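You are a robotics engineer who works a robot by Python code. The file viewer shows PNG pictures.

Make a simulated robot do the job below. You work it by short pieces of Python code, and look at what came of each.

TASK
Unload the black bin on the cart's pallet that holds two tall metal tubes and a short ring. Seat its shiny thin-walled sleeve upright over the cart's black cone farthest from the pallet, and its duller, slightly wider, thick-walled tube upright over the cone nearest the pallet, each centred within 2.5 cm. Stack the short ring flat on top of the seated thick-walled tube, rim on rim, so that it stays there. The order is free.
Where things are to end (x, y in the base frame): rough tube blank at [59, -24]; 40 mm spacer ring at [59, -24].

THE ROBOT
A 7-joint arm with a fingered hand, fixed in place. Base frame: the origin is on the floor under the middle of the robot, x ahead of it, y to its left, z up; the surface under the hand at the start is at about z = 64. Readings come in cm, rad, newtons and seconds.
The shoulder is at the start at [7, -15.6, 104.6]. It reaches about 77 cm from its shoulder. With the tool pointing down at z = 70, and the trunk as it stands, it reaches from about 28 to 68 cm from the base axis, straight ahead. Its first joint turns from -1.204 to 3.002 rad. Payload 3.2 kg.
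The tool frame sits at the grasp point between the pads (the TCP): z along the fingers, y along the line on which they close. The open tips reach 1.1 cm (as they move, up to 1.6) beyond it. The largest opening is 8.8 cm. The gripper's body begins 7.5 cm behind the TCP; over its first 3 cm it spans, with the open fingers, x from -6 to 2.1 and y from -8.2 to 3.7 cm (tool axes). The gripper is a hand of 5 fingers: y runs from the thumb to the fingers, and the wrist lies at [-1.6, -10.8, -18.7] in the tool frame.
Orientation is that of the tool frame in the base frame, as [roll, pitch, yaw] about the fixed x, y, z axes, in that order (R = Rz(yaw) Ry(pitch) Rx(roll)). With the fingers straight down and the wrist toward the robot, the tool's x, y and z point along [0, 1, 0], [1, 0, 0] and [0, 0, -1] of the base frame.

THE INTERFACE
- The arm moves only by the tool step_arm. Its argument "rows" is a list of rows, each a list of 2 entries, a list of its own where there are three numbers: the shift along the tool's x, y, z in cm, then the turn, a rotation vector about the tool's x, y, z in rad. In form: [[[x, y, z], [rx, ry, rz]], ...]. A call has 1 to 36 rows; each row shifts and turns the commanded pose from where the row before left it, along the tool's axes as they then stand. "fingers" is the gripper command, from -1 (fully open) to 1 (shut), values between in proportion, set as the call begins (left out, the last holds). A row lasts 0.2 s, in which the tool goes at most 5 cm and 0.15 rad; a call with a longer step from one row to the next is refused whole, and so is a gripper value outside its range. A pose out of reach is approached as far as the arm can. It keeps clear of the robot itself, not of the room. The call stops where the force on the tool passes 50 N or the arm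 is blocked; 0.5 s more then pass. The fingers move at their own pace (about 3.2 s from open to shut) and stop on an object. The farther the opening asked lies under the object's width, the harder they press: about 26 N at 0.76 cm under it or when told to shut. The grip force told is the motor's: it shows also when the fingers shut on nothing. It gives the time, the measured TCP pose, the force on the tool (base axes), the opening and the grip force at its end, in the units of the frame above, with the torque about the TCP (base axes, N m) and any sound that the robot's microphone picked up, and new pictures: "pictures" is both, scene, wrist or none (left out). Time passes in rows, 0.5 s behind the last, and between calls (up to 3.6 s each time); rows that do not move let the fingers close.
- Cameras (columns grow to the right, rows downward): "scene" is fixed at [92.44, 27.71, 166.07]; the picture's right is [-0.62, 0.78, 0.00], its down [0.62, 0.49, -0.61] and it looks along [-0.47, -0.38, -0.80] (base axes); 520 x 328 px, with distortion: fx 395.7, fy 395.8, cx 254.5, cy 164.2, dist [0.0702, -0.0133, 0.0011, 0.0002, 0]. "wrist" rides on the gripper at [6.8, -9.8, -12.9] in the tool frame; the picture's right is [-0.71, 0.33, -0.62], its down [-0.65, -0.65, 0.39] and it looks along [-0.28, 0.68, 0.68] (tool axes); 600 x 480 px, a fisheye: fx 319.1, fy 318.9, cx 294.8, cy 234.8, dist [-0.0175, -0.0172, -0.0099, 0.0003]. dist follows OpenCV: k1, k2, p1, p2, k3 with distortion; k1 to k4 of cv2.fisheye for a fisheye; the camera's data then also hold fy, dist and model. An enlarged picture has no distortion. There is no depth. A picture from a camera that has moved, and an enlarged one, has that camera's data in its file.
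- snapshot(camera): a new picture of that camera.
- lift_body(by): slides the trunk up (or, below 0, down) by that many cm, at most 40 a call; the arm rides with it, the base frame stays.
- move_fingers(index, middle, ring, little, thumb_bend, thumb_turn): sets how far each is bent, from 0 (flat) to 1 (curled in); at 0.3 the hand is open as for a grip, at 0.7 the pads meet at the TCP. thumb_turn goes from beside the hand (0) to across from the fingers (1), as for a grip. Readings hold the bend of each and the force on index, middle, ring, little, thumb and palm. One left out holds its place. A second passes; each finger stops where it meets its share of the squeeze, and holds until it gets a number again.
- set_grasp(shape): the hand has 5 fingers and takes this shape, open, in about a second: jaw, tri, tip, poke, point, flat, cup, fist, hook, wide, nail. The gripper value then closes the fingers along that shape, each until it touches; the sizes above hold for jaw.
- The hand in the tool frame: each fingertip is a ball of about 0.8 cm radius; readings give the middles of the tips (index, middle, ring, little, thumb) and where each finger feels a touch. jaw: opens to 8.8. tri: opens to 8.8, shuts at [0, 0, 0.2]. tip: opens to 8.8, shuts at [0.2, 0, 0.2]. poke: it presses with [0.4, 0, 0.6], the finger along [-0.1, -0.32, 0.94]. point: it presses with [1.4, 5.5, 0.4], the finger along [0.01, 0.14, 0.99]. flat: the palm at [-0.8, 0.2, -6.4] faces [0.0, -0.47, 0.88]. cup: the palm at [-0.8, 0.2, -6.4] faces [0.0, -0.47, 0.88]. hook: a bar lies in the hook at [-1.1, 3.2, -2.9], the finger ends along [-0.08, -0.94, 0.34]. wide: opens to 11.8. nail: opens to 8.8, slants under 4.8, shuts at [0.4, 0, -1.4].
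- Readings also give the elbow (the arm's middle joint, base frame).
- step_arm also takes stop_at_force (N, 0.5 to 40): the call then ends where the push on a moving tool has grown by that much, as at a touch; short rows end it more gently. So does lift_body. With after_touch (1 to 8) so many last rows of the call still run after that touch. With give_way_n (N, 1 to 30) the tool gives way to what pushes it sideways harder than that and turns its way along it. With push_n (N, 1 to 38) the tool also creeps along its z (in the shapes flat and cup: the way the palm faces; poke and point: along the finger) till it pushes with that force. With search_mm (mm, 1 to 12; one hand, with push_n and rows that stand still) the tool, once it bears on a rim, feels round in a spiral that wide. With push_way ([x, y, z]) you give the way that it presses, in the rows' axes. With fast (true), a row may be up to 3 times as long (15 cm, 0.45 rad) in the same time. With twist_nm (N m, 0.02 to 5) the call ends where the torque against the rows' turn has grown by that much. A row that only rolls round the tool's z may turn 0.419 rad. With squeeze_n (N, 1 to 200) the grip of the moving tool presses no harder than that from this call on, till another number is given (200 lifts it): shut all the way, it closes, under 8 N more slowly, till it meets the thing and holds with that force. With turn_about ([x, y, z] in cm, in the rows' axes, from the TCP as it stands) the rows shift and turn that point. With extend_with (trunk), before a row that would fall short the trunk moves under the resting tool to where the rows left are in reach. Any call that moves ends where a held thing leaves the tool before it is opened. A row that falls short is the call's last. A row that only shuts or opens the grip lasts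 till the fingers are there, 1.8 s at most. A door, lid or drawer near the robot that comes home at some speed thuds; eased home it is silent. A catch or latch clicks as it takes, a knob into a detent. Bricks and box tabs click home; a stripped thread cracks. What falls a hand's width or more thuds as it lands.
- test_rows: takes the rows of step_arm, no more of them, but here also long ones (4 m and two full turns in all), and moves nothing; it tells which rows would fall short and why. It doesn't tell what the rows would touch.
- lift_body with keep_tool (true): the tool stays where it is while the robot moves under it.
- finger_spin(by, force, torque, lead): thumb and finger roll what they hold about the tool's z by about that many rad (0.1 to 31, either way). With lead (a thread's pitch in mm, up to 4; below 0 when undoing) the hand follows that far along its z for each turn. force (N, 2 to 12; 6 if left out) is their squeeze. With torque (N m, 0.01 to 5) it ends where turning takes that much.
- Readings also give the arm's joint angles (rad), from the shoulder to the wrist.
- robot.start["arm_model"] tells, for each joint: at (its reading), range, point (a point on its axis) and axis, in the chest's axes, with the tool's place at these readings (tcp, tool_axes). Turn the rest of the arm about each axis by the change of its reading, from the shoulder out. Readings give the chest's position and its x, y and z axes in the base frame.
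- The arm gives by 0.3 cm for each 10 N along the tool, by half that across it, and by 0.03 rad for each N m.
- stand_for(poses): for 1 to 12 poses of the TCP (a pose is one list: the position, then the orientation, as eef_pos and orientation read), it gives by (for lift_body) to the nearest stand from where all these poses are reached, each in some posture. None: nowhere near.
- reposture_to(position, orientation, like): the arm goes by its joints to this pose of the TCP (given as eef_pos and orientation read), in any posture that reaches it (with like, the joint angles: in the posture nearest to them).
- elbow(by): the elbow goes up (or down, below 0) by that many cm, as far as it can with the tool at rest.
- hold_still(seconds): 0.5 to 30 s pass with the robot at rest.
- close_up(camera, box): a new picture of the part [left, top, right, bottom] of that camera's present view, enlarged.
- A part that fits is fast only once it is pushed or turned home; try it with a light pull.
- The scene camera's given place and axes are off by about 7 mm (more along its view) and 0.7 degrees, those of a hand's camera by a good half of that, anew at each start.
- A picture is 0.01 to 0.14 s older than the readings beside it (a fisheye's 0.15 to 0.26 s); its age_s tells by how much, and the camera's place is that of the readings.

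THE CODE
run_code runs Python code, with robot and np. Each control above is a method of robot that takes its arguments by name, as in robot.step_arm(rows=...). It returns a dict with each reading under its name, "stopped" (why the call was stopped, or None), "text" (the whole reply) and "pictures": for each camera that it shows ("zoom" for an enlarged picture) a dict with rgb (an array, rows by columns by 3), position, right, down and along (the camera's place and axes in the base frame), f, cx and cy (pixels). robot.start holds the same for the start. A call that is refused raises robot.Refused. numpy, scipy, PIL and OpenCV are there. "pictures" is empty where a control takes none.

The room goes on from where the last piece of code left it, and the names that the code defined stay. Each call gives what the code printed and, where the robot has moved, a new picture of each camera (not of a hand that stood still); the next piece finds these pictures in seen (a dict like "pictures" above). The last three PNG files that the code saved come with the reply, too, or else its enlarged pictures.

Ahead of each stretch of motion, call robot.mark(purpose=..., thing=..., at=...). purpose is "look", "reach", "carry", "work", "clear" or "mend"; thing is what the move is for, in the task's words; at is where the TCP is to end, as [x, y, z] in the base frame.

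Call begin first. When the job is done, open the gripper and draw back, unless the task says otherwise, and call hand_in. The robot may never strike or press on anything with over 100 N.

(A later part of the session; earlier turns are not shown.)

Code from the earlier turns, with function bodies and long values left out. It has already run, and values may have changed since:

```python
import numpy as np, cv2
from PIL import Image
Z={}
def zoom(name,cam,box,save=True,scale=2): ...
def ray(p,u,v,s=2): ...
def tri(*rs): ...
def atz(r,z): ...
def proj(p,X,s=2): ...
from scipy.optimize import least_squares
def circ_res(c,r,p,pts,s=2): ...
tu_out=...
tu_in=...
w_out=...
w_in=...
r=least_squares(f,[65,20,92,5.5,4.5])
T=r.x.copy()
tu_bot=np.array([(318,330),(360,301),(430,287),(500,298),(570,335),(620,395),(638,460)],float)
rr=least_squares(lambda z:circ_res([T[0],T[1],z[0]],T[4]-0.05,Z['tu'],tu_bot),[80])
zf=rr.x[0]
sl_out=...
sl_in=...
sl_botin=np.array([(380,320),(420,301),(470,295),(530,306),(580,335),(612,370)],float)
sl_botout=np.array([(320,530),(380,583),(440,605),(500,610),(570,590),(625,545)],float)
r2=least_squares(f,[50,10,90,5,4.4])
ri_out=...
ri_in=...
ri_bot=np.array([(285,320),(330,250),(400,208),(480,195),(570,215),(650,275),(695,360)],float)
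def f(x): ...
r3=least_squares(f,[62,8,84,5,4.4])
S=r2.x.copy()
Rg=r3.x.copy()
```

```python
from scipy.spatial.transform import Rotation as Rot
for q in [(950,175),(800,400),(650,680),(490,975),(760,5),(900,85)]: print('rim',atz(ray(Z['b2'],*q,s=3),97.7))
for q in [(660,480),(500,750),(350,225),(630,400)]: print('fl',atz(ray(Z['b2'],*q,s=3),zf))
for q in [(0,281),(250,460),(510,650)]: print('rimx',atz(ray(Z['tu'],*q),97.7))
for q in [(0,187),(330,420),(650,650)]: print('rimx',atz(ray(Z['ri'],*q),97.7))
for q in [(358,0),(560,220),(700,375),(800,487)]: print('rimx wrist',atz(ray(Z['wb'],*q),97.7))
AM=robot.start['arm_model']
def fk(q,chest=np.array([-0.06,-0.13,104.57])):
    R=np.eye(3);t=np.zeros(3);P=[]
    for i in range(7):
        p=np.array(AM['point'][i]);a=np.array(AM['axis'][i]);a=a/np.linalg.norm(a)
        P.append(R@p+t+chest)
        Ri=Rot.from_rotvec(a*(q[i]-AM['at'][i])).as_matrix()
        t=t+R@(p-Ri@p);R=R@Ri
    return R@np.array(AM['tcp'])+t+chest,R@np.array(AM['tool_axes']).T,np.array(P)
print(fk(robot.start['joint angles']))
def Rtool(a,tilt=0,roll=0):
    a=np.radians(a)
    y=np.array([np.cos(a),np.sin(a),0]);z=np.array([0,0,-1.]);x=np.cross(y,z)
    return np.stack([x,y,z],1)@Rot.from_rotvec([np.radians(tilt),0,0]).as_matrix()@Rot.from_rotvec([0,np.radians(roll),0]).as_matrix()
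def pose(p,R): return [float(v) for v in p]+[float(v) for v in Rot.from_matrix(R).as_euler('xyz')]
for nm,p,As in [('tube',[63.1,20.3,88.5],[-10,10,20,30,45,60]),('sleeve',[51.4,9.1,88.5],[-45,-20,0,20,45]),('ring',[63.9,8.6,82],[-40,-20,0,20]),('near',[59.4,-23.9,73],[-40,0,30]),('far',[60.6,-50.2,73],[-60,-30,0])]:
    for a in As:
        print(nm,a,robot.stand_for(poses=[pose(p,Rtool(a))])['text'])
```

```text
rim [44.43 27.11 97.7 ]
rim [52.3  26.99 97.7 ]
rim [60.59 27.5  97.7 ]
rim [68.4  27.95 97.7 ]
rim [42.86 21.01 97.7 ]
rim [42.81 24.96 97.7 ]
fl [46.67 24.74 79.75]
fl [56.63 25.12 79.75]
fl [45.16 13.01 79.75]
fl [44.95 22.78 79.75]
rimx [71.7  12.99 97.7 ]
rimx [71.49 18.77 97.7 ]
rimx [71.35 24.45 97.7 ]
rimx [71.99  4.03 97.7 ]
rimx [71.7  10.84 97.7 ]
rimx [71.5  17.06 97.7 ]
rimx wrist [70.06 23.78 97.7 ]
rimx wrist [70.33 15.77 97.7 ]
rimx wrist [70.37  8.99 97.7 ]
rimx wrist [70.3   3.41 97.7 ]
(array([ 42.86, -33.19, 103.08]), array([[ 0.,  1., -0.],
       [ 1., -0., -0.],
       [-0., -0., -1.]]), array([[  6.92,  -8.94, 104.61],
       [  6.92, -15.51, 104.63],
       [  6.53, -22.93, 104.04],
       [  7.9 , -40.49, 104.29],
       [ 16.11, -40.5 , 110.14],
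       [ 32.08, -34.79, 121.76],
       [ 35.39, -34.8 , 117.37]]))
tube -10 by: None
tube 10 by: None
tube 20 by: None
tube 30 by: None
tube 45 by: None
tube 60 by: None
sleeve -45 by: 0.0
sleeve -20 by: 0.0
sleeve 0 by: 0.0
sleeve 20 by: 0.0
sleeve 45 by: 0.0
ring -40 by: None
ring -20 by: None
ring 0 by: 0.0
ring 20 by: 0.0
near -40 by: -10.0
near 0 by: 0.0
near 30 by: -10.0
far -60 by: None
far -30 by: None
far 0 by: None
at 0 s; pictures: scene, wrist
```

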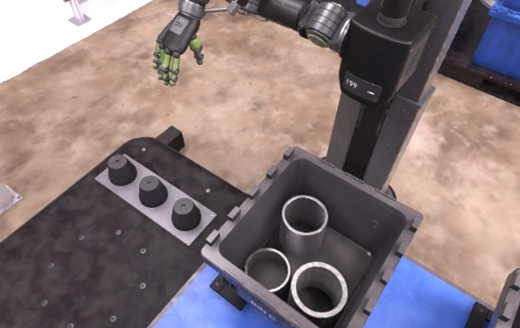

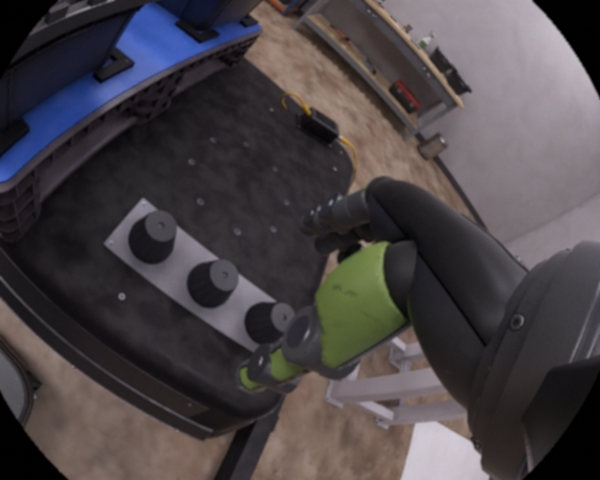

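```python
for nm,p,L in [('tube',[63.1,20.3,88],[(25,5,0),(25,8,0),(25,11,0),(25,14,0),(0,0,20),(-10,0,25),(-20,0,25),(-20,0,30),(-20,5,25)]),('far',[60.6,-50.2,73],[(-41,0,0),(-41,2,0),(-41,4,0),(-41,6,0),(-55,0,10),(-60,0,15),(-65,0,20)])]:
    for a,t,ro in L:
        R=Rtool(a,-t,ro);w=np.array(p)+R@[-1.6,-10.8,-18.7]
        print(nm,a,t,ro,w,round(np.hypot(w[0]-6.92,w[1]+15.51),1),robot.stand_for(poses=[pose(p,R)])['text'])
zoom('h3','scene',[140,0,270,95],scale=3,save=False)
zoom('arm','scene',[180,0,400,110],scale=3)
P0=np.array(robot.start['eef_pos']);R0=Rot.from_euler('xyz',robot.start['orientation']).as_matrix()
im=cv2.resize(Z['h1']['rgb'],None,fx=3,fy=3,interpolation=cv2.INTER_CUBIC)
pts=robot.start['fingertips']+[[-1.6,-7.47,-14.3],[6.8,-9.8,-12.9],[-1.6,-10.8,-18.7],[-1.6,-5.66,-11.9]]
for q in pts:
    u=proj(Z['h1'],P0+R0@np.array(q),3)[0];cv2.circle(im,tuple(int(v) for v in u),6,(255,0,0),-1);print(q,u)
Image.fromarray(im).save('ov.png')
def tool_at_x(u,v,x):
    o,d=ray(Z['h1'],u,v,3);o=R0.T@(o-P0);d=R0.T@d;return o+d*(x-o[0])/d[0]
for n,a in dict(iMCP=(533,562,1.0),iPIP=(515,725,.95),iDIP=(502,812,.9),itip=(490,860,.87),mMCP=(437,528,-1.1),lMCP=(352,417,-5),lPIP=(328,560,-4.8),tCMC=(715,378,0),tMCP=(745,488,0),tIP=(768,582,0),ttip=(778,635,0),flange=(695,95,-1.6),cam=(1130,80,7.2)).items(): print(n,tool_at_x(*a))
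```

```text
tube 25 5 0 [ 52.55  13.61 105.69] 54.1 by: None
tube 25 8 0 [ 51.72  13.23 105.01] 53.2 by: None
tube 25 11 0 [ 50.93  12.86 104.3 ] 52.4 by: 0.0
tube 25 14 0 [ 50.18  12.51 103.53] 51.5 by: 0.0
tube 0 0 20 [ 52.3   12.4  105.03] 53.3 by: None
tube -10 0 25 [ 50.84  12.96 104.27] 52.3 by: 0.0
tube -20 0 25 [ 49.75  15.2  104.27] 52.7 by: None
tube -20 0 30 [ 49.28  13.91 103.39] 51.6 by: 0.0
tube -20 5 25 [ 48.46  15.68 103.27] 51.9 by: 0.0
far -41 0 0 [ 51.4  -44.32  91.7 ] 53.0 by: None
far -41 2 0 [ 50.91 -43.9   91.31] 52.4 by: -10.0
far -41 4 0 [ 50.43 -43.48  90.9 ] 51.7 by: -10.0
far -41 6 0 [ 49.97 -43.08  90.47] 51.1 by: -10.0
far -55 0 10 [ 50.45 -44.12  91.14] 52.1 by: -10.0
far -60 0 15 [ 49.67 -44.04  90.65] 51.4 by: -10.0
far -65 0 20 [ 48.88 -43.75  90.03] 50.6 by: -10.0
h3 3.49 times; it has an f, cx and cy of its own 1381.5 431.5 567.2 (327, 520, 3)
arm 2.38 times; it has an f, cx and cy of its own 942.7 176.8 390.5 (327, 520, 3)
[0.87, 5.03, -0.12] [483.67 850.87]
[-1.01, 5.19, 0.24] [423.36 832.61]
[-2.71, 5.11, -0.12] [371.32 788.12]
[-4.59, 4.7, -1.97] [311.97 681.81]
[-0.01, -5.27, 0.25] [769.27 621.69]
[-1.6, -7.47, -14.3] [709.41  -6.55]
[6.8, -9.8, -12.9] [1078.41  140.24]
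[-1.6, -10.8, -18.7] [ 792.8  -268.47]
[-1.6, -5.66, -11.9] [665.61 131.52]
iMCP [ 1.    2.2  -6.42]
iPIP [ 0.95  3.52 -2.78]
iDIP [ 0.9   4.33 -0.8 ]
itip [0.87 4.91 0.23]
mMCP [-1.1   2.96 -6.79]
lMCP [-5.   1.7 -7.2]
lPIP [-4.8   3.35 -4.43]
tCMC [ 0.   -4.65 -6.89]
tMCP [ 0.   -5.08 -3.68]
tIP [ 0.   -5.39 -0.84]
ttip [-0.   -5.48  0.77]
flange [ -1.6   -6.65 -12.29]
cam [  7.2  -11.09 -13.84]
at 0 s; pictures: scene, wrist, arm.png, ov.png
```

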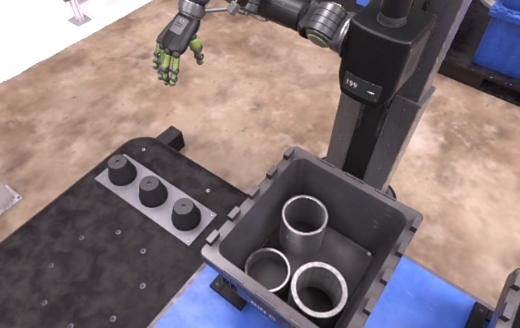

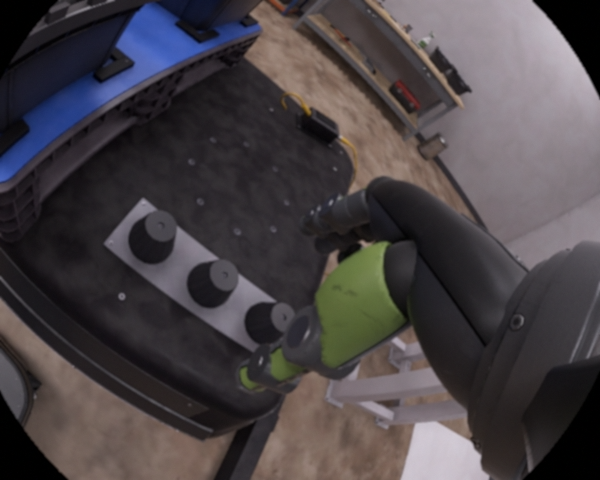

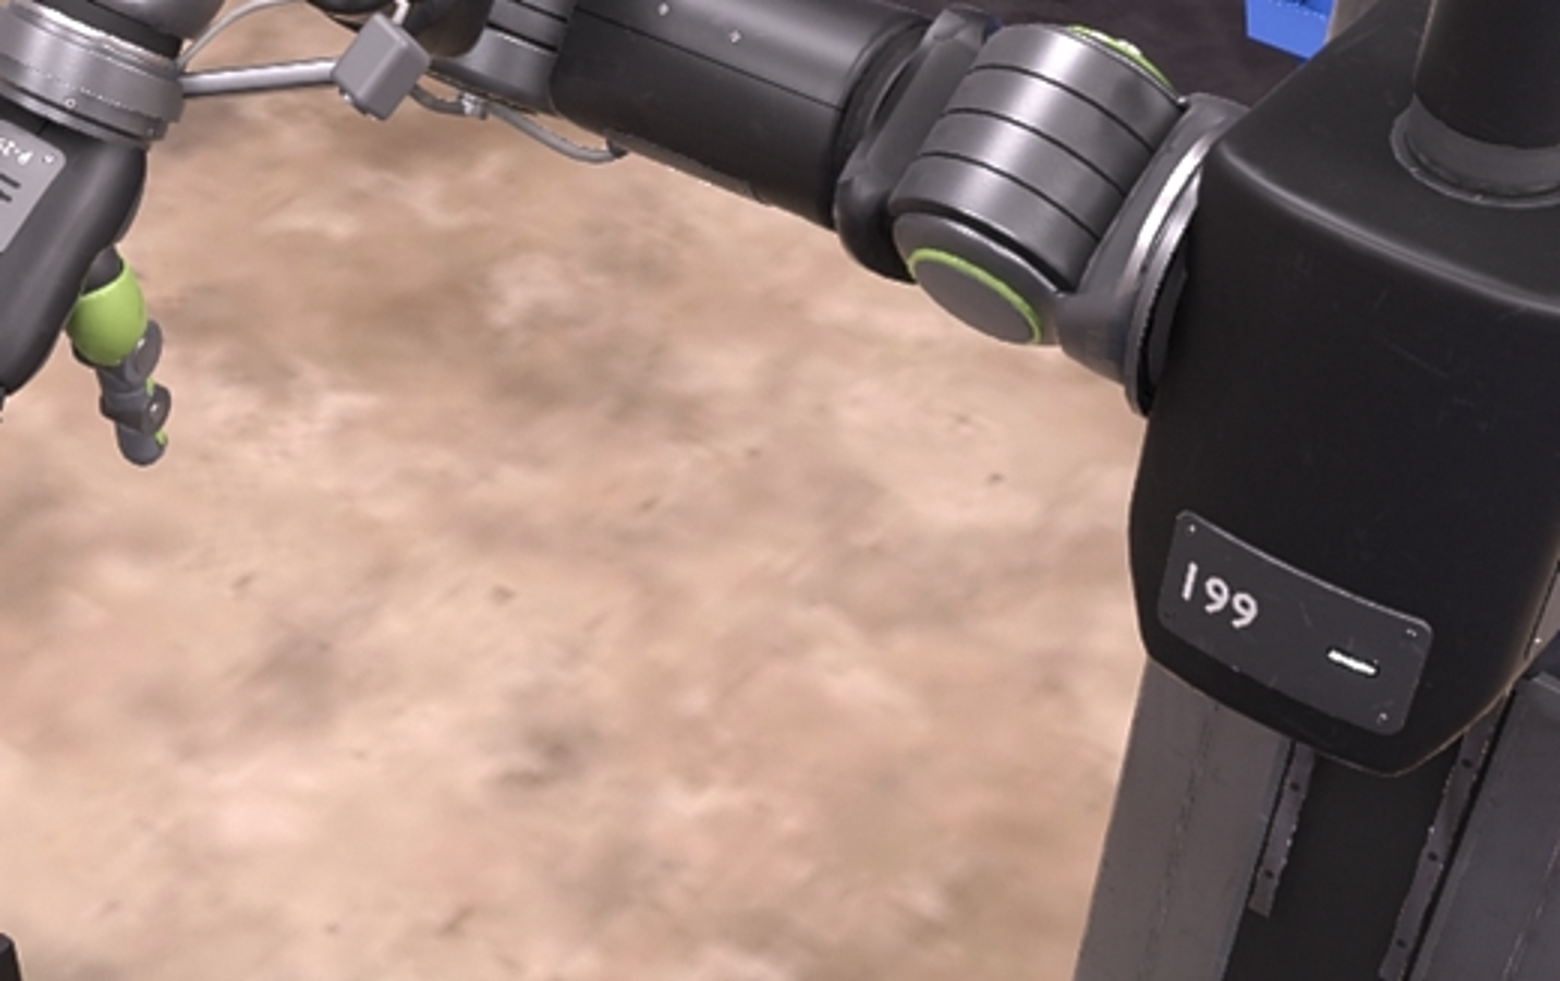

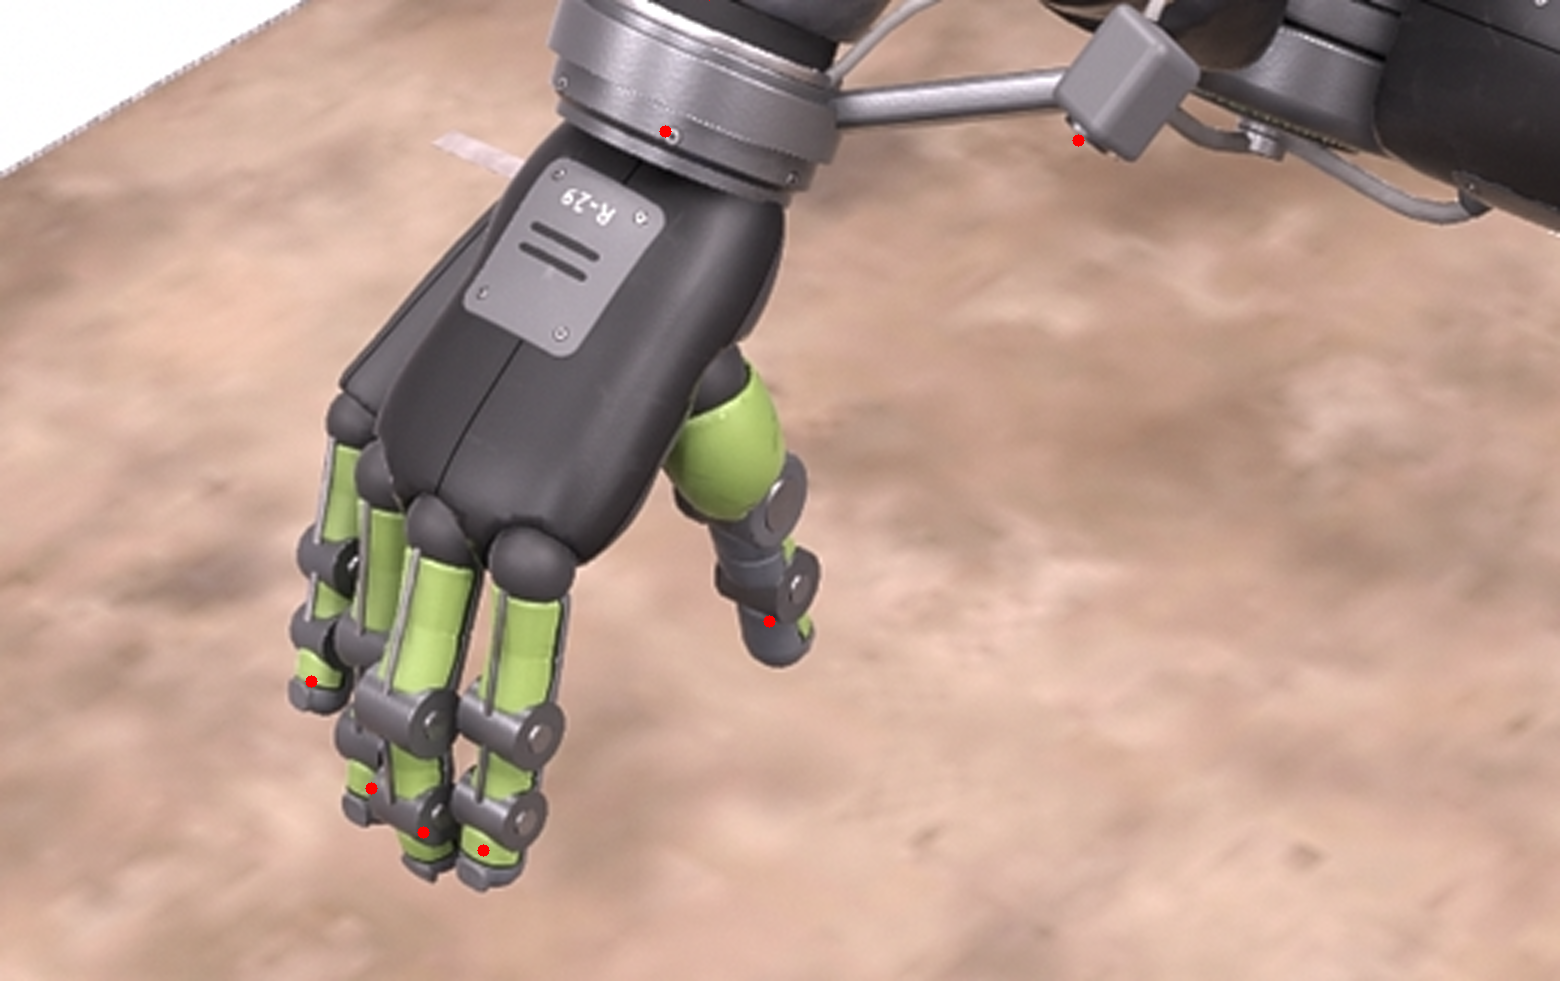

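```python
# bin model
BC=np.array([57.2,14.35]);BA=np.radians(1.7);RIM=97.6
Rb=np.array([[np.cos(BA),np.sin(BA)],[-np.sin(BA),np.cos(BA)]])
def rrect(q,hx,hy,r):
    d=np.abs(q)-np.stack([hx-r,hy-r],-1)
    return np.linalg.norm(np.maximum(d,0),axis=-1)+np.minimum(d.max(-1),0)-r
def bin_d(X):
    q=(X[:,:2]-BC)@Rb.T;z=X[:,2];t=np.clip((z-79.75)/(RIM-79.75),0,1)
    din=rrect(q,12.7+1.4*t,11.3+1.4*t,2.2)
    dout=rrect(q,np.full(len(z),16.3),np.full(len(z),15.1),1.0)
    dh=np.maximum(-din,dout);dz=z-RIM
    d=np.where((dh>0)&(dz>0),np.hypot(dh,dz),np.maximum(dh,dz))
    b=np.stack([np.abs(q[:,0])-14.3,np.abs(np.abs(q[:,1])-14.4)-0.75,z-99.0],1)
    db=np.linalg.norm(np.maximum(b,0),axis=1)+np.minimum(b.max(1),0)
    return np.minimum(d,db)
def tube_d(X,c,ro,ri):
    rr=np.hypot(X[:,0]-c[0],X[:,1]-c[1]);dh=np.maximum(rr-ro,ri-rr);dz=X[:,2]-c[2]
    return np.where((dh>0)&(dz>0),np.hypot(dh,dz),np.maximum(dh,dz))
MCP=np.array([[1.2,2.3,-6.8],[-1.1,2.7,-7.0],[-3.2,2.4,-6.9],[-5.1,1.8,-7.5],[0.3,-3.9,-7.5]])
def hand(tips):
    L=[]
    for i,nm in enumerate(['index','middle','ring','little','thumb']):
        for t in np.linspace(0,1,9):
            L.append((nm,MCP[i]*(1-t)+np.array(tips[i])*t,(1.0-0.2*t) if i<4 else (1.5-0.7*t)))
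    for t in np.linspace(0,1,7):
        for s in np.linspace(0,1,6):
            L.append(('palm',np.array([(-3.6-1.0*t)*(1-s)+(0.3+0.6*t)*s,-4.8+6.3*t,-10.8+3.2*t]),1.5))
    ax=np.array([0,-0.602,-0.7985]);u=np.array([1.,0,0]);v=np.cross(ax,u)
    for s in [0.4,2,4,6]:
        for th in np.linspace(0,2*np.pi,16,endpoint=False):
            L.append(('flange',np.array([-1.6,-5.25,-11.35])+ax*s+2.7*(u*np.cos(th)+v*np.sin(th)),0.5))
    L.append(('wrist',np.array([-1.6,-10.8,-18.7]),4.3))
    L.append(('cam',np.array([7.2,-10.8,-13.9]),1.8))
    for t in np.linspace(0,1,6): L.append(('strut',np.array([7.2,-10.8,-13.9])*t+(1-t)*np.array([1.2,-7.3,-12.5]),0.4))
    return np.array([l[0] for l in L]),np.array([l[1] for l in L]),np.array([l[2] for l in L])
TIPS=[[0.9,3.2,0.1],[-1,3.3,0.4],[-3.3,8.6,-3.5],[-5.5,7,-4.7],[0,-2.8,0.3]]
def clear(p,R,tips=TIPS,others=(),det=False):
    n,Xh,rad=hand(tips) if not isinstance(tips,tuple) else tips
    X=p+Xh@R.T;d=bin_d(X)-rad
    for o in others: d=np.minimum(d,tube_d(X,o[:3],o[3],o[4])-rad)
    if det: return {k:round(float(d[n==k].min()),1) for k in dict.fromkeys(n.tolist())}
    return d.min(),n[d.argmin()]
def grasp_pose(obj,a,lean,roll,depth,side=-1,yoff=0.3):
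    # side -1: thumb outside; +1: thumb inside
    R=Rtool(a,-lean,roll);e=np.array([np.cos(np.radians(a)),np.sin(np.radians(a)),0])
    p=np.array(obj[:3])+e*(side*(obj[3]+obj[4])/2-yoff)-[0,0,depth]
    return p,R
def wdist(p,R):
    w=p+R@[-1.6,-10.8,-18.7];return np.hypot(w[0]-6.92,w[1]+15.51),w[2]
H=hand(TIPS)
print('tube')
for roll in [0,8]:
  for a in range(-10,70,10):
    p,R=grasp_pose(T,a,7,roll,3.8);print(a,roll,np.round(wdist(p,R),1),clear(p,R,H,[S,Rg],True))
print('ring')
res=[]
for roll in [-10,0,10,20]:
 for lean in [0,4,7]:
  for a in range(-70,30,5):
    p,R=grasp_pose(Rg,a,lean,roll,2.6);c=clear(p,R,H)
    if wdist(p,R)[0]<52: res.append((round(c[0],1),c[1],a,lean,roll,np.round(wdist(p,R),1)))
for x in sorted(res,key=lambda x:-x[0])[:14]: print(x)
print('sleeve, thumb outside')
res=[]
for roll in range(-35,36,5):
 for lean in [-5,0,5]:
  for a in range(-180,180,4):
    p,R=grasp_pose(S,a,lean,roll,3.0);c=clear(p,R,H)
    if wdist(p,R)[0]<52: res.append((round(c[0],1),c[1],a,lean,roll,np.round(wdist(p,R),1)))
for x in sorted(res,key=lambda x:-x[0])[:14]: print(x)
```

```text
tube
-10 0 [ 53.3 103.9] {'index': 3.7, 'middle': 5.9, 'ring': 4.6, 'little': 4.8, 'thumb': 2.8, 'palm': 2.8, 'flange': 2.6, 'wrist': 2.3, 'cam': -0.6, 'strut': -0.5}
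0 0 [ 51.1 103.9] {'index': 4.3, 'middle': 5.9, 'ring': 3.9, 'little': 4.8, 'thumb': 4.5, 'palm': 4.2, 'flange': 2.6, 'wrist': 2.3, 'cam': -1.6, 'strut': -0.2}
10 0 [ 49.5 103.9] {'index': 4.7, 'middle': 5.6, 'ring': 3.4, 'little': 4.9, 'thumb': 3.8, 'palm': 3.9, 'flange': 2.9, 'wrist': 2.5, 'cam': 0.5, 'strut': 1.9}
20 0 [ 48.5 103.9] {'index': 5.1, 'middle': 5.3, 'ring': 2.9, 'little': 4.0, 'thumb': 2.4, 'palm': 3.9, 'flange': 3.7, 'wrist': 2.9, 'cam': 0.1, 'strut': 1.5}
30 0 [ 48.4 103.9] {'index': 5.5, 'middle': 5.1, 'ring': 2.6, 'little': 3.2, 'thumb': 1.4, 'palm': 4.0, 'flange': 4.7, 'wrist': 3.7, 'cam': 0.2, 'strut': 1.6}
40 0 [ 48.9 103.9] {'index': 5.9, 'middle': 4.9, 'ring': 2.4, 'little': 2.5, 'thumb': 0.8, 'palm': 4.2, 'flange': 4.9, 'wrist': 4.1, 'cam': 0.6, 'strut': 2.0}
50 0 [ 50.2 103.9] {'index': 6.1, 'middle': 4.7, 'ring': 2.3, 'little': 1.9, 'thumb': 0.8, 'palm': 4.2, 'flange': 3.6, 'wrist': 2.5, 'cam': 1.6, 'strut': 3.0}
60 0 [ 52.1 103.9] {'index': 5.8, 'middle': 4.7, 'ring': 2.4, 'little': 1.5, 'thumb': 1.4, 'palm': 4.4, 'flange': 2.5, 'wrist': 1.5, 'cam': 3.2, 'strut': 4.6}
-10 8 [ 51.2 103.5] {'index': 4.0, 'middle': 5.8, 'ring': 4.6, 'little': 3.7, 'thumb': 3.6, 'palm': 3.4, 'flange': 2.1, 'wrist': 1.8, 'cam': -0.8, 'strut': 0.4}
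0 8 [ 49.4 103.5] {'index': 4.4, 'middle': 5.9, 'ring': 3.8, 'little': 4.0, 'thumb': 4.7, 'palm': 3.1, 'flange': 2.3, 'wrist': 1.9, 'cam': 0.6, 'strut': 2.0}
10 8 [ 48.3 103.5] {'index': 4.7, 'middle': 5.6, 'ring': 3.2, 'little': 4.5, 'thumb': 3.1, 'palm': 3.0, 'flange': 3.0, 'wrist': 2.2, 'cam': 1.3, 'strut': 2.7}
20 8 [ 48.  103.5] {'index': 5.1, 'middle': 5.3, 'ring': 2.7, 'little': 3.6, 'thumb': 1.9, 'palm': 3.2, 'flange': 4.1, 'wrist': 3.0, 'cam': 1.2, 'strut': 2.6}
30 8 [ 48.4 103.5] {'index': 5.5, 'middle': 5.1, 'ring': 2.3, 'little': 2.7, 'thumb': 1.0, 'palm': 3.5, 'flange': 4.8, 'wrist': 4.1, 'cam': 1.4, 'strut': 2.8}
40 8 [ 49.6 103.5] {'index': 5.9, 'middle': 4.9, 'ring': 2.0, 'little': 2.0, 'thumb': 0.7, 'palm': 4.0, 'flange': 3.5, 'wrist': 2.3, 'cam': 2.1, 'strut': 3.5}
50 8 [ 51.4 103.5] {'index': 6.2, 'middle': 4.7, 'ring': 1.9, 'little': 1.4, 'thumb': 0.9, 'palm': 4.3, 'flange': 2.3, 'wrist': 1.2, 'cam': 3.3, 'strut': 4.7}
60 8 [ 53.8 103.5] {'index': 5.8, 'middle': 4.6, 'ring': 1.9, 'little': 0.9, 'thumb': 1.8, 'palm': 3.9, 'flange': 1.4, 'wrist': 0.5, 'cam': 4.8, 'strut': 5.9}
ring
(np.float64(0.9), np.str_('little'), 10, 0, -10, array([47.2, 99.8]))
(np.float64(0.7), np.str_('little'), 5, 0, -10, array([47.8, 99.8]))
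(np.float64(0.7), np.str_('palm'), 15, 0, -10, array([46.6, 99.8]))
(np.float64(0.5), np.str_('little'), 0, 0, -10, array([48.6, 99.8]))
(np.float64(0.3), np.str_('little'), -5, 0, -10, array([49.5, 99.8]))
(np.float64(0.3), np.str_('little'), -15, 4, -10, array([50.9, 99. ]))
(np.float64(0.3), np.str_('wrist'), -20, 7, -10, array([51.7, 98.4]))
(np.float64(0.2), np.str_('little'), -15, 0, -10, array([51.7, 99.8]))
(np.float64(0.2), np.str_('little'), -10, 0, -10, array([50.5, 99.8]))
(np.float64(0.2), np.str_('wrist'), -10, 4, -10, array([49.6, 99. ]))
(np.float64(-0.2), np.str_('wrist'), 20, 0, -10, array([46.3, 99.8]))
(np.float64(-0.2), np.str_('wrist'), -5, 4, -10, array([48.5, 99. ]))
(np.float64(-0.3), np.str_('wrist'), -15, 7, -10, array([50.3, 98.4]))
(np.float64(-0.3), np.str_('little'), 5, 0, 0, array([46.5, 99.8]))
sleeve, thumb outside
(np.float64(0.5), np.str_('palm'), -48, -5, -10, array([ 51.2, 107.3]))
(np.float64(0.3), np.str_('palm'), -44, -5, -10, array([ 50.3, 107.3]))
(np.float64(0.3), np.str_('palm'), -56, -5, -5, array([ 51.6, 107.4]))
(np.float64(0.1), np.str_('palm'), -40, -5, -10, array([ 49.3, 107.3]))
(np.float64(0.1), np.str_('palm'), -64, -5, 0, array([ 51.9, 107.3]))
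(np.float64(0.0), np.str_('cam'), -36, -5, -15, array([ 49.9, 107.1]))
(np.float64(0.0), np.str_('thumb'), -32, -5, -15, array([ 48.9, 107.1]))
(np.float64(0.0), np.str_('palm'), -52, -5, -5, array([ 50.6, 107.4]))
(np.float64(-0.1), np.str_('palm'), -36, -5, -10, array([ 48.3, 107.3]))
(np.float64(-0.2), np.str_('cam'), -40, -5, -15, array([ 50.9, 107.1]))
(np.float64(-0.2), np.str_('palm'), -32, -5, -10, array([ 47.3, 107.3]))
(np.float64(-0.2), np.str_('palm'), -48, -5, -5, array([ 49.6, 107.4]))
(np.float64(-0.2), np.str_('palm'), -60, -5, 0, array([ 50.9, 107.3]))
(np.float64(-0.3), np.str_('thumb'), -28, -5, -15, array([ 47.9, 107.1]))
at 0 s; pictures: none, as the robot has not moved
```

```python
from scipy.spatial.transform import Slerp
last=robot.start
def cur(r=None):
    r=r or last
    return np.array(r['eef_pos'],float),Rot.from_euler('xyz',r['orientation']).as_matrix()
def mkrows(wps,start=None,v=4.0,w=0.12,blend=4.0,ease=True):
    p0,R0_=start or cur()
    P=[np.array(p0,float)]+[np.array(x[0],float) for x in wps];Rs=[R0_]+[x[1] for x in wps]
    L=[max(np.linalg.norm(P[i+1]-P[i]),Rot.from_matrix(Rs[i].T@Rs[i+1]).magnitude()*v/w,1e-3) for i in range(len(P)-1)]
    s=np.concatenate([[0],np.cumsum(L)]);P=np.array(P);sl=Slerp(s,Rot.from_matrix(np.array(Rs)))
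    lin=lambda t:np.array([np.interp(t,s,P[:,k]) for k in range(3)])
    def pos(t):
        for i in range(1,len(s)-1):
            b=min(blend,L[i-1]/2,L[i]/2)
            if b>0 and abs(t-s[i])<b:
                u=(t-s[i]+b)/(2*b);return (1-u)**2*lin(s[i]-b)+2*u*(1-u)*P[i]+u*u*lin(s[i]+b)
        return lin(t)
    n=int(np.ceil(s[-1]/v))
    if ease:
        n+=2;wt=np.ones(n);wt[0]=wt[-1]=0.35
        if n>4: wt[1]=wt[-2]=0.7
    else: wt=np.ones(n)
    ts=np.minimum(np.cumsum(wt)/wt.sum()*s[-1],s[-1])
    rows=[];pp,RR=P[0],Rs[0]
    for t in ts:
        p=pos(t);R=sl(t).as_matrix()
        rows.append([[float(x) for x in RR.T@(p-pp)],[float(x) for x in Rot.from_matrix(RR.T@R).as_rotvec()]]);pp,RR=p,R
    return rows
def go(wps,v=4.0,w=0.12,blend=4.0,ease=True,test=True,**kw):
    global last
    rows=mkrows(wps,v=v,w=w,blend=blend,ease=ease)
    last=robot.step_arm(rows=rows,**kw);print(len(rows),'rows\n'+last['text']);return last
def do(fn,**kw):
    global last
    last=getattr(robot,fn)(**kw);print(last['text']);return last
pg,Rg_t=grasp_pose(T,15,7,8,3.8)
hov=pg+[0,0,9.5]
print(pg,clear(pg,Rg_t,H,[S,Rg],True))
robot.mark(purpose='reach',thing='thick-walled tube',at=[float(x) for x in pg])
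do('lift_body',by=12)
wps=[(np.array([hov[0]-1,hov[1]-3,107]),Rg_t),(hov,Rg_t)]
tr=robot.test_rows(rows=mkrows(wps));print(tr)
```

```text
[58.06 18.94 86.68] {'index': 4.9, 'middle': 5.5, 'ring': 3.0, 'little': 4.1, 'thumb': 2.5, 'palm': 3.1, 'flange': 3.5, 'wrist': 2.6, 'cam': 1.2, 'strut': 2.6}
clock: 2.1
eef_pos: [42.98, -33.48, 114.92]
orientation: [-3.141, -0.002, 1.572]
wrist_force: [-0.7, -0.6, -0.1]
moment: [0.03, -0.01, 0.02]
gripper_width: 8.79
finger_force: 0.0
shape: jaw
bend: [0.3, 0.3, 0.3, 0.3, 0.3, 0.98]
finger forces: [0.0, 0.1, 0.1, 0.0, 0.1, 0.0]
fingertips: [[0.87, 5.03, -0.12], [-1.01, 5.19, 0.24], [-2.71, 5.11, -0.12], [-4.59, 4.7, -1.97], [-0.01, -5.27, 0.25]]
joint angles: [2.555, 1.665, 1.206, 1.939, -1.609, -1.557, 0.279]
elbow: [7.8, -40.71, 116.2]
trunk travel left (down, up): [-79.1, 4.9]
chest position: [0.06, -0.1, 116.45]
chest axes: [[1.0, 0.0, -0.0002], [0.0, 1.0, 0.0021], [0.0002, -0.0021, 1.0]]
{'stopped': None, 'text': 'every row is in reach\nfingertips at the last pose, as now bent (base frame): [[62.6, 21.2, 97.0], [63.4, 19.5, 96.4], [63.7, 17.7, 96.5], [63.7, 15.6, 98.1], [53.0, 17.7, 95.3]]', 'every row is in reach': '', 'fingertips at the last pose, as now bent (base frame)': [[62.6, 21.2, 97.0], [63.4, 19.5, 96.4], [63.7, 17.7, 96.5], [63.7, 15.6, 98.1], [53.0, 17.7, 95.3]], 'pictures': {}}
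at 2 s; pictures: scene, wrist
```

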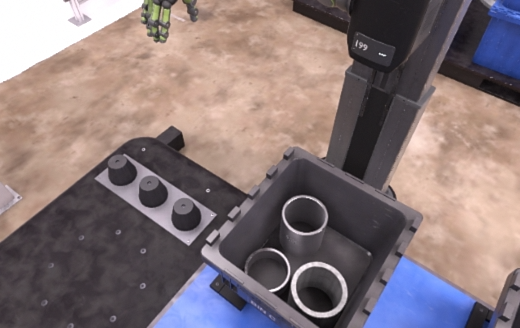

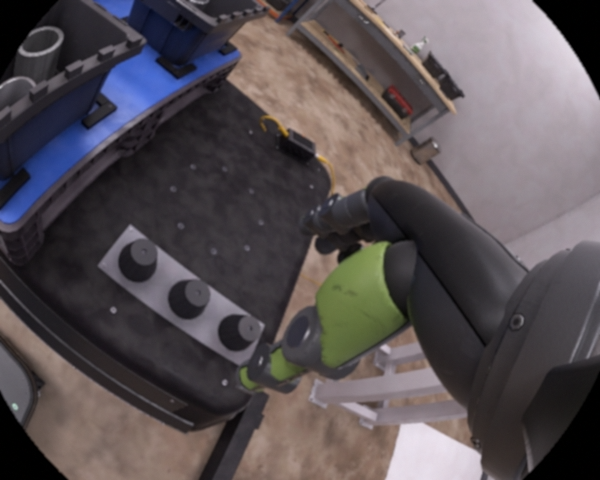

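```python
zoom('wb2','wrist',[0,0,160,160],save=False);zoom('wc2','wrist',[90,210,280,380],save=False)
LOG=[]
go(wps,blend=7,fingers=-0.05);LOG.append(last)
do('move_fingers',ring=0,little=0);LOG.append(last)
zoom('hv','scene',[230,80,470,328],scale=3)
zoom('hw','wrist',[110,130,400,430],scale=2)
```

```text
wb2 1.00 times; it has an f, cx and cy of its own 317.8 681.3 681.3 (600, 600, 3)
wc2 2.35 times; it has an f, cx and cy of its own 750.2 634.7 109.1 (600, 600, 3)
18 rows
clock: 6.2
eef_pos: [58.16, 19.07, 96.16]
orientation: [3.025, -0.138, 1.847]
wrist_force: [-0.1, 0.7, -0.1]
moment: [0.0, 0.01, 0.02]
gripper_width: 4.58
finger_force: 0.1
shape: jaw
bend: [0.49, 0.49, 0.49, 0.52, 0.49, 1.0]
finger forces: [0.1, 0.0, 0.0, 0.0, 0.1, 0.0]
fingertips: [[0.97, 2.97, 0.33], [-0.99, 3.1, 0.45], [-2.82, 3.08, -0.02], [-4.41, 2.88, -1.28], [-0.02, -3.14, 0.25]]
joint angles: [1.843, -0.009, 1.093, 1.234, -1.861, -0.724, 1.311]
elbow: [31.25, -13.07, 122.15]
joints allow a turn about the tool's z of: [0.698, -0.349]
trunk travel left (down, up): [-79.1, 4.9]
chest position: [0.25, -0.02, 116.63]
chest axes: [[1.0, 0.0, -0.0011], [0.0, 1.0, 0.0001], [0.0011, -0.0001, 1.0]]
clock: 8.2
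eef_pos: [58.11, 19.07, 96.2]
orientation: [3.023, -0.138, 1.847]
wrist_force: [0.0, 0.0, 0.4]
mean force: [-0.02, 0.17, 0.09]
moment: [0.01, 0.0, -0.01]
gripper_width: 4.82
finger_force: 0.1
shape: fingers
bend: [0.49, 0.49, 0.0, 0.28, 0.44, 1.0]
finger forces: [0.1, 0.0, 0.0, 0.0, 0.0, 0.0]
fingertips: [[0.97, 2.97, 0.33], [-0.99, 3.1, 0.45], [-3.48, 8.13, -2.23], [-5.11, 4.71, -2.0], [-0.02, -3.14, 0.25]]
joint angles: [1.845, -0.009, 1.093, 1.236, -1.862, -0.726, 1.316]
elbow: [31.25, -13.07, 122.15]
trunk travel left (down, up): [-79.1, 4.9]
chest position: [0.24, -0.03, 116.63]
chest axes: [[1.0, 0.0, -0.001], [0.0, 1.0, 0.0002], [0.001, -0.0002, 1.0]]
hv 1.33 times; it has an f, cx and cy of its own 527.4 172.9 111.8 (327, 520, 3)
hw 1.51 times; it has an f, cx and cy of its own 480.7 397.0 189.4 (600, 600, 3)
at 8 s; pictures: scene, wrist, hv.png, hw.png
```

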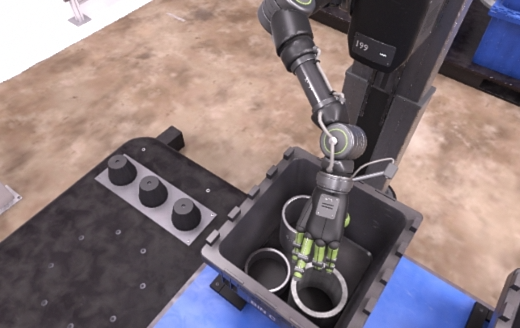

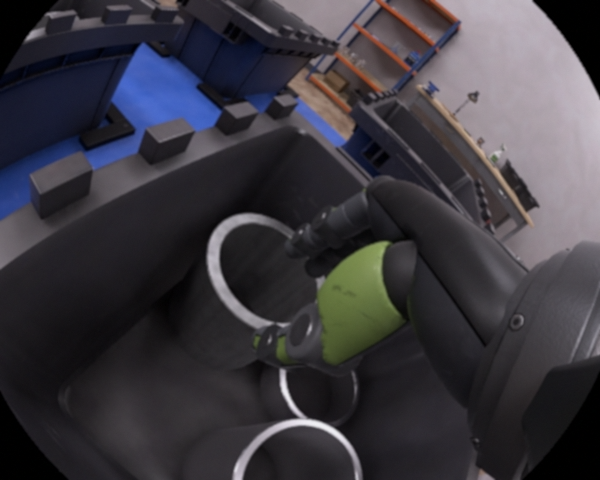

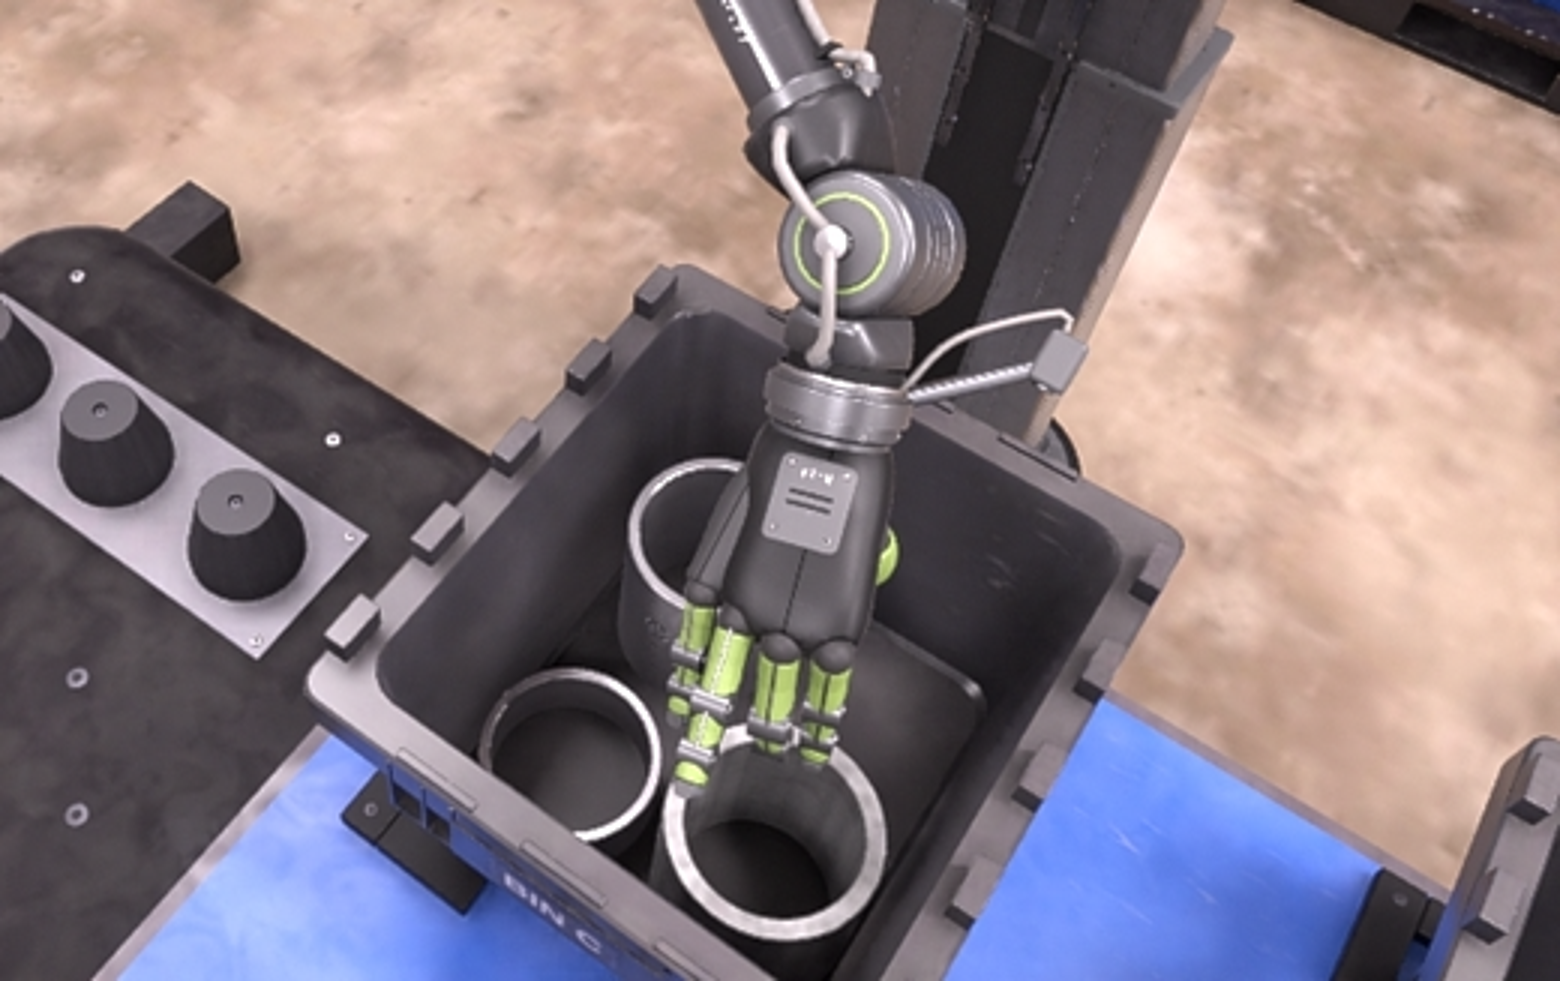

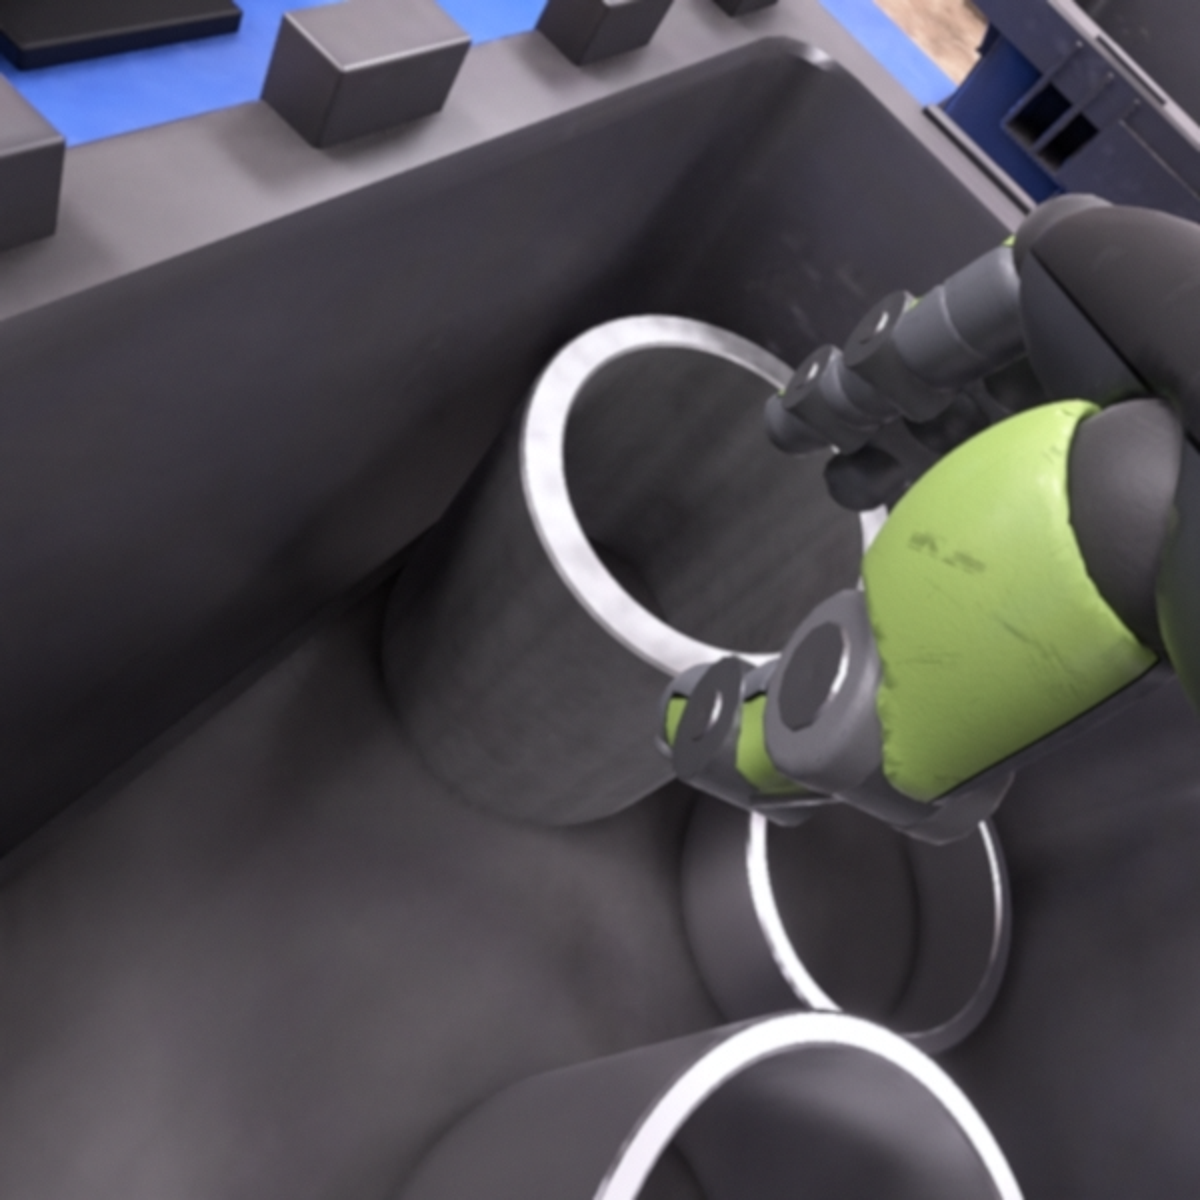

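```python
print(robot.test_rows(rows=[[[0,0,0],[0,0,0]]])['text'])
P1,R1=cur()
def tool_ray(pic,u,v,s,PR=None):
    P_,R_=PR or cur()
    o,d=ray(Z[pic],u,v,s);return R_.T@(o-P_),R_.T@d
def at_x(r,x): return r[0]+r[1]*(x-r[0][0])/r[1][0]
for n,q,x in [('PIP',(878,328),2.0),('DIP',(808,378),1.85),('tip',(797,420),0.97),('MCP',(1065,245),1.3),('tMCP',(812,672),1.4),('tIP',(708,712),1.05),('ttip',(708,722),0)]:
    print(n,at_x(tool_ray('hw',*q,2),x))
for n,q,q2 in [('PIP',(492,298),(540,738)),('DIP',(430,332),(526,820)),('tMCP',(392,718),(785,500)),('tIP',(257,830),(798,585)),('MCP',(668,265),(533,562))]:
    print(n,tri(tool_ray('h2',*q,2,(P0,R0)),tool_ray('h1',q2[0]-5,q2[1]-8,3,(P0,R0))))
hw_to=np.array([(650,315),(580,335),(535,385),(521,460),(535,535),(585,610),(660,670),(740,335),(790,368)],float)
hw_ti=np.array([(660,347),(600,368),(570,410),(565,470),(590,545),(650,612),(720,648),(740,365)],float)
hw_tb=np.array([(386,680),(420,760),(480,810),(550,826),(620,812)],float)
def f(x): return np.concatenate([circ_res(x[:3],T[3],Z['hw'],hw_to),circ_res(x[:3],T[4],Z['hw'],hw_ti),circ_res([x[0],x[1],x[3]],T[3],Z['hw'],hw_tb)])
q=least_squares(f,[*T[:3],zf]);print('tube by wrist',q.x,q.fun)
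zoom('hw2','wrist',[170,330,400,480],scale=2)
zoom('hw3','wrist',[230,170,400,380],scale=2)
zoom('hv2','scene',[280,190,365,290],scale=3)
```

```text
every row is in reach
fingertips at the last pose, as now bent (base frame): [[60.8, 20.7, 96.3], [61.4, 19.0, 96.0], [66.6, 17.4, 98.8], [63.8, 15.1, 98.0], [55.0, 18.3, 95.6]]
PIP [ 2.    2.03 -3.27]
DIP [ 1.85  2.14 -1.23]
tip [0.97 2.7  0.37]
MCP [ 1.3   2.62 -6.42]
tMCP [ 1.4  -4.34 -4.08]
tIP [ 1.05 -4.17 -1.37]
ttip [ 0.   -3.36  0.55]
PIP (array([ 1.79,  3.65, -3.15]), [np.float64(0.0010442105033804448), np.float64(0.001044210503388411)])
DIP (array([ 1.62,  4.32, -1.14]), [np.float64(0.033540376864990104), np.float64(0.03354037686498973)])
tMCP (array([ 1.65, -4.65, -4.57]), [np.float64(0.0015563427513036684), np.float64(0.0015563427513052472)])
tIP (array([ 1.06, -5.22, -1.61]), [np.float64(0.027930695551011995), np.float64(0.027930695551007145)])
MCP (array([ 1.18,  2.35, -6.67]), [np.float64(0.13691394557521513), np.float64(0.13691394557522057)])
tube by wrist [63.03 20.66 90.88 80.01] [-0.72 -0.12 -0.41 -0.59 -4.2  -1.48 -0.09 -1.64  0.04  1.79  0.23 -0.12
  1.47  1.21  2.76  3.05  2.49  2.22 -0.28 -1.48 -0.01 -1.23]
hw2 1.85 times; it has an f, cx and cy of its own 591.1 329.6 -115.6 (600, 600, 3)
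hw3 2.58 times; it has an f, cx and cy of its own 821.9 238.3 176.4 (600, 600, 3)
hv2 3.30 times; it has an f, cx and cy of its own 1307.5 36.6 -84.8 (327, 520, 3)
at 8 s; pictures: scene, wrist, hw2.png, hw3.png, hv2.png
```

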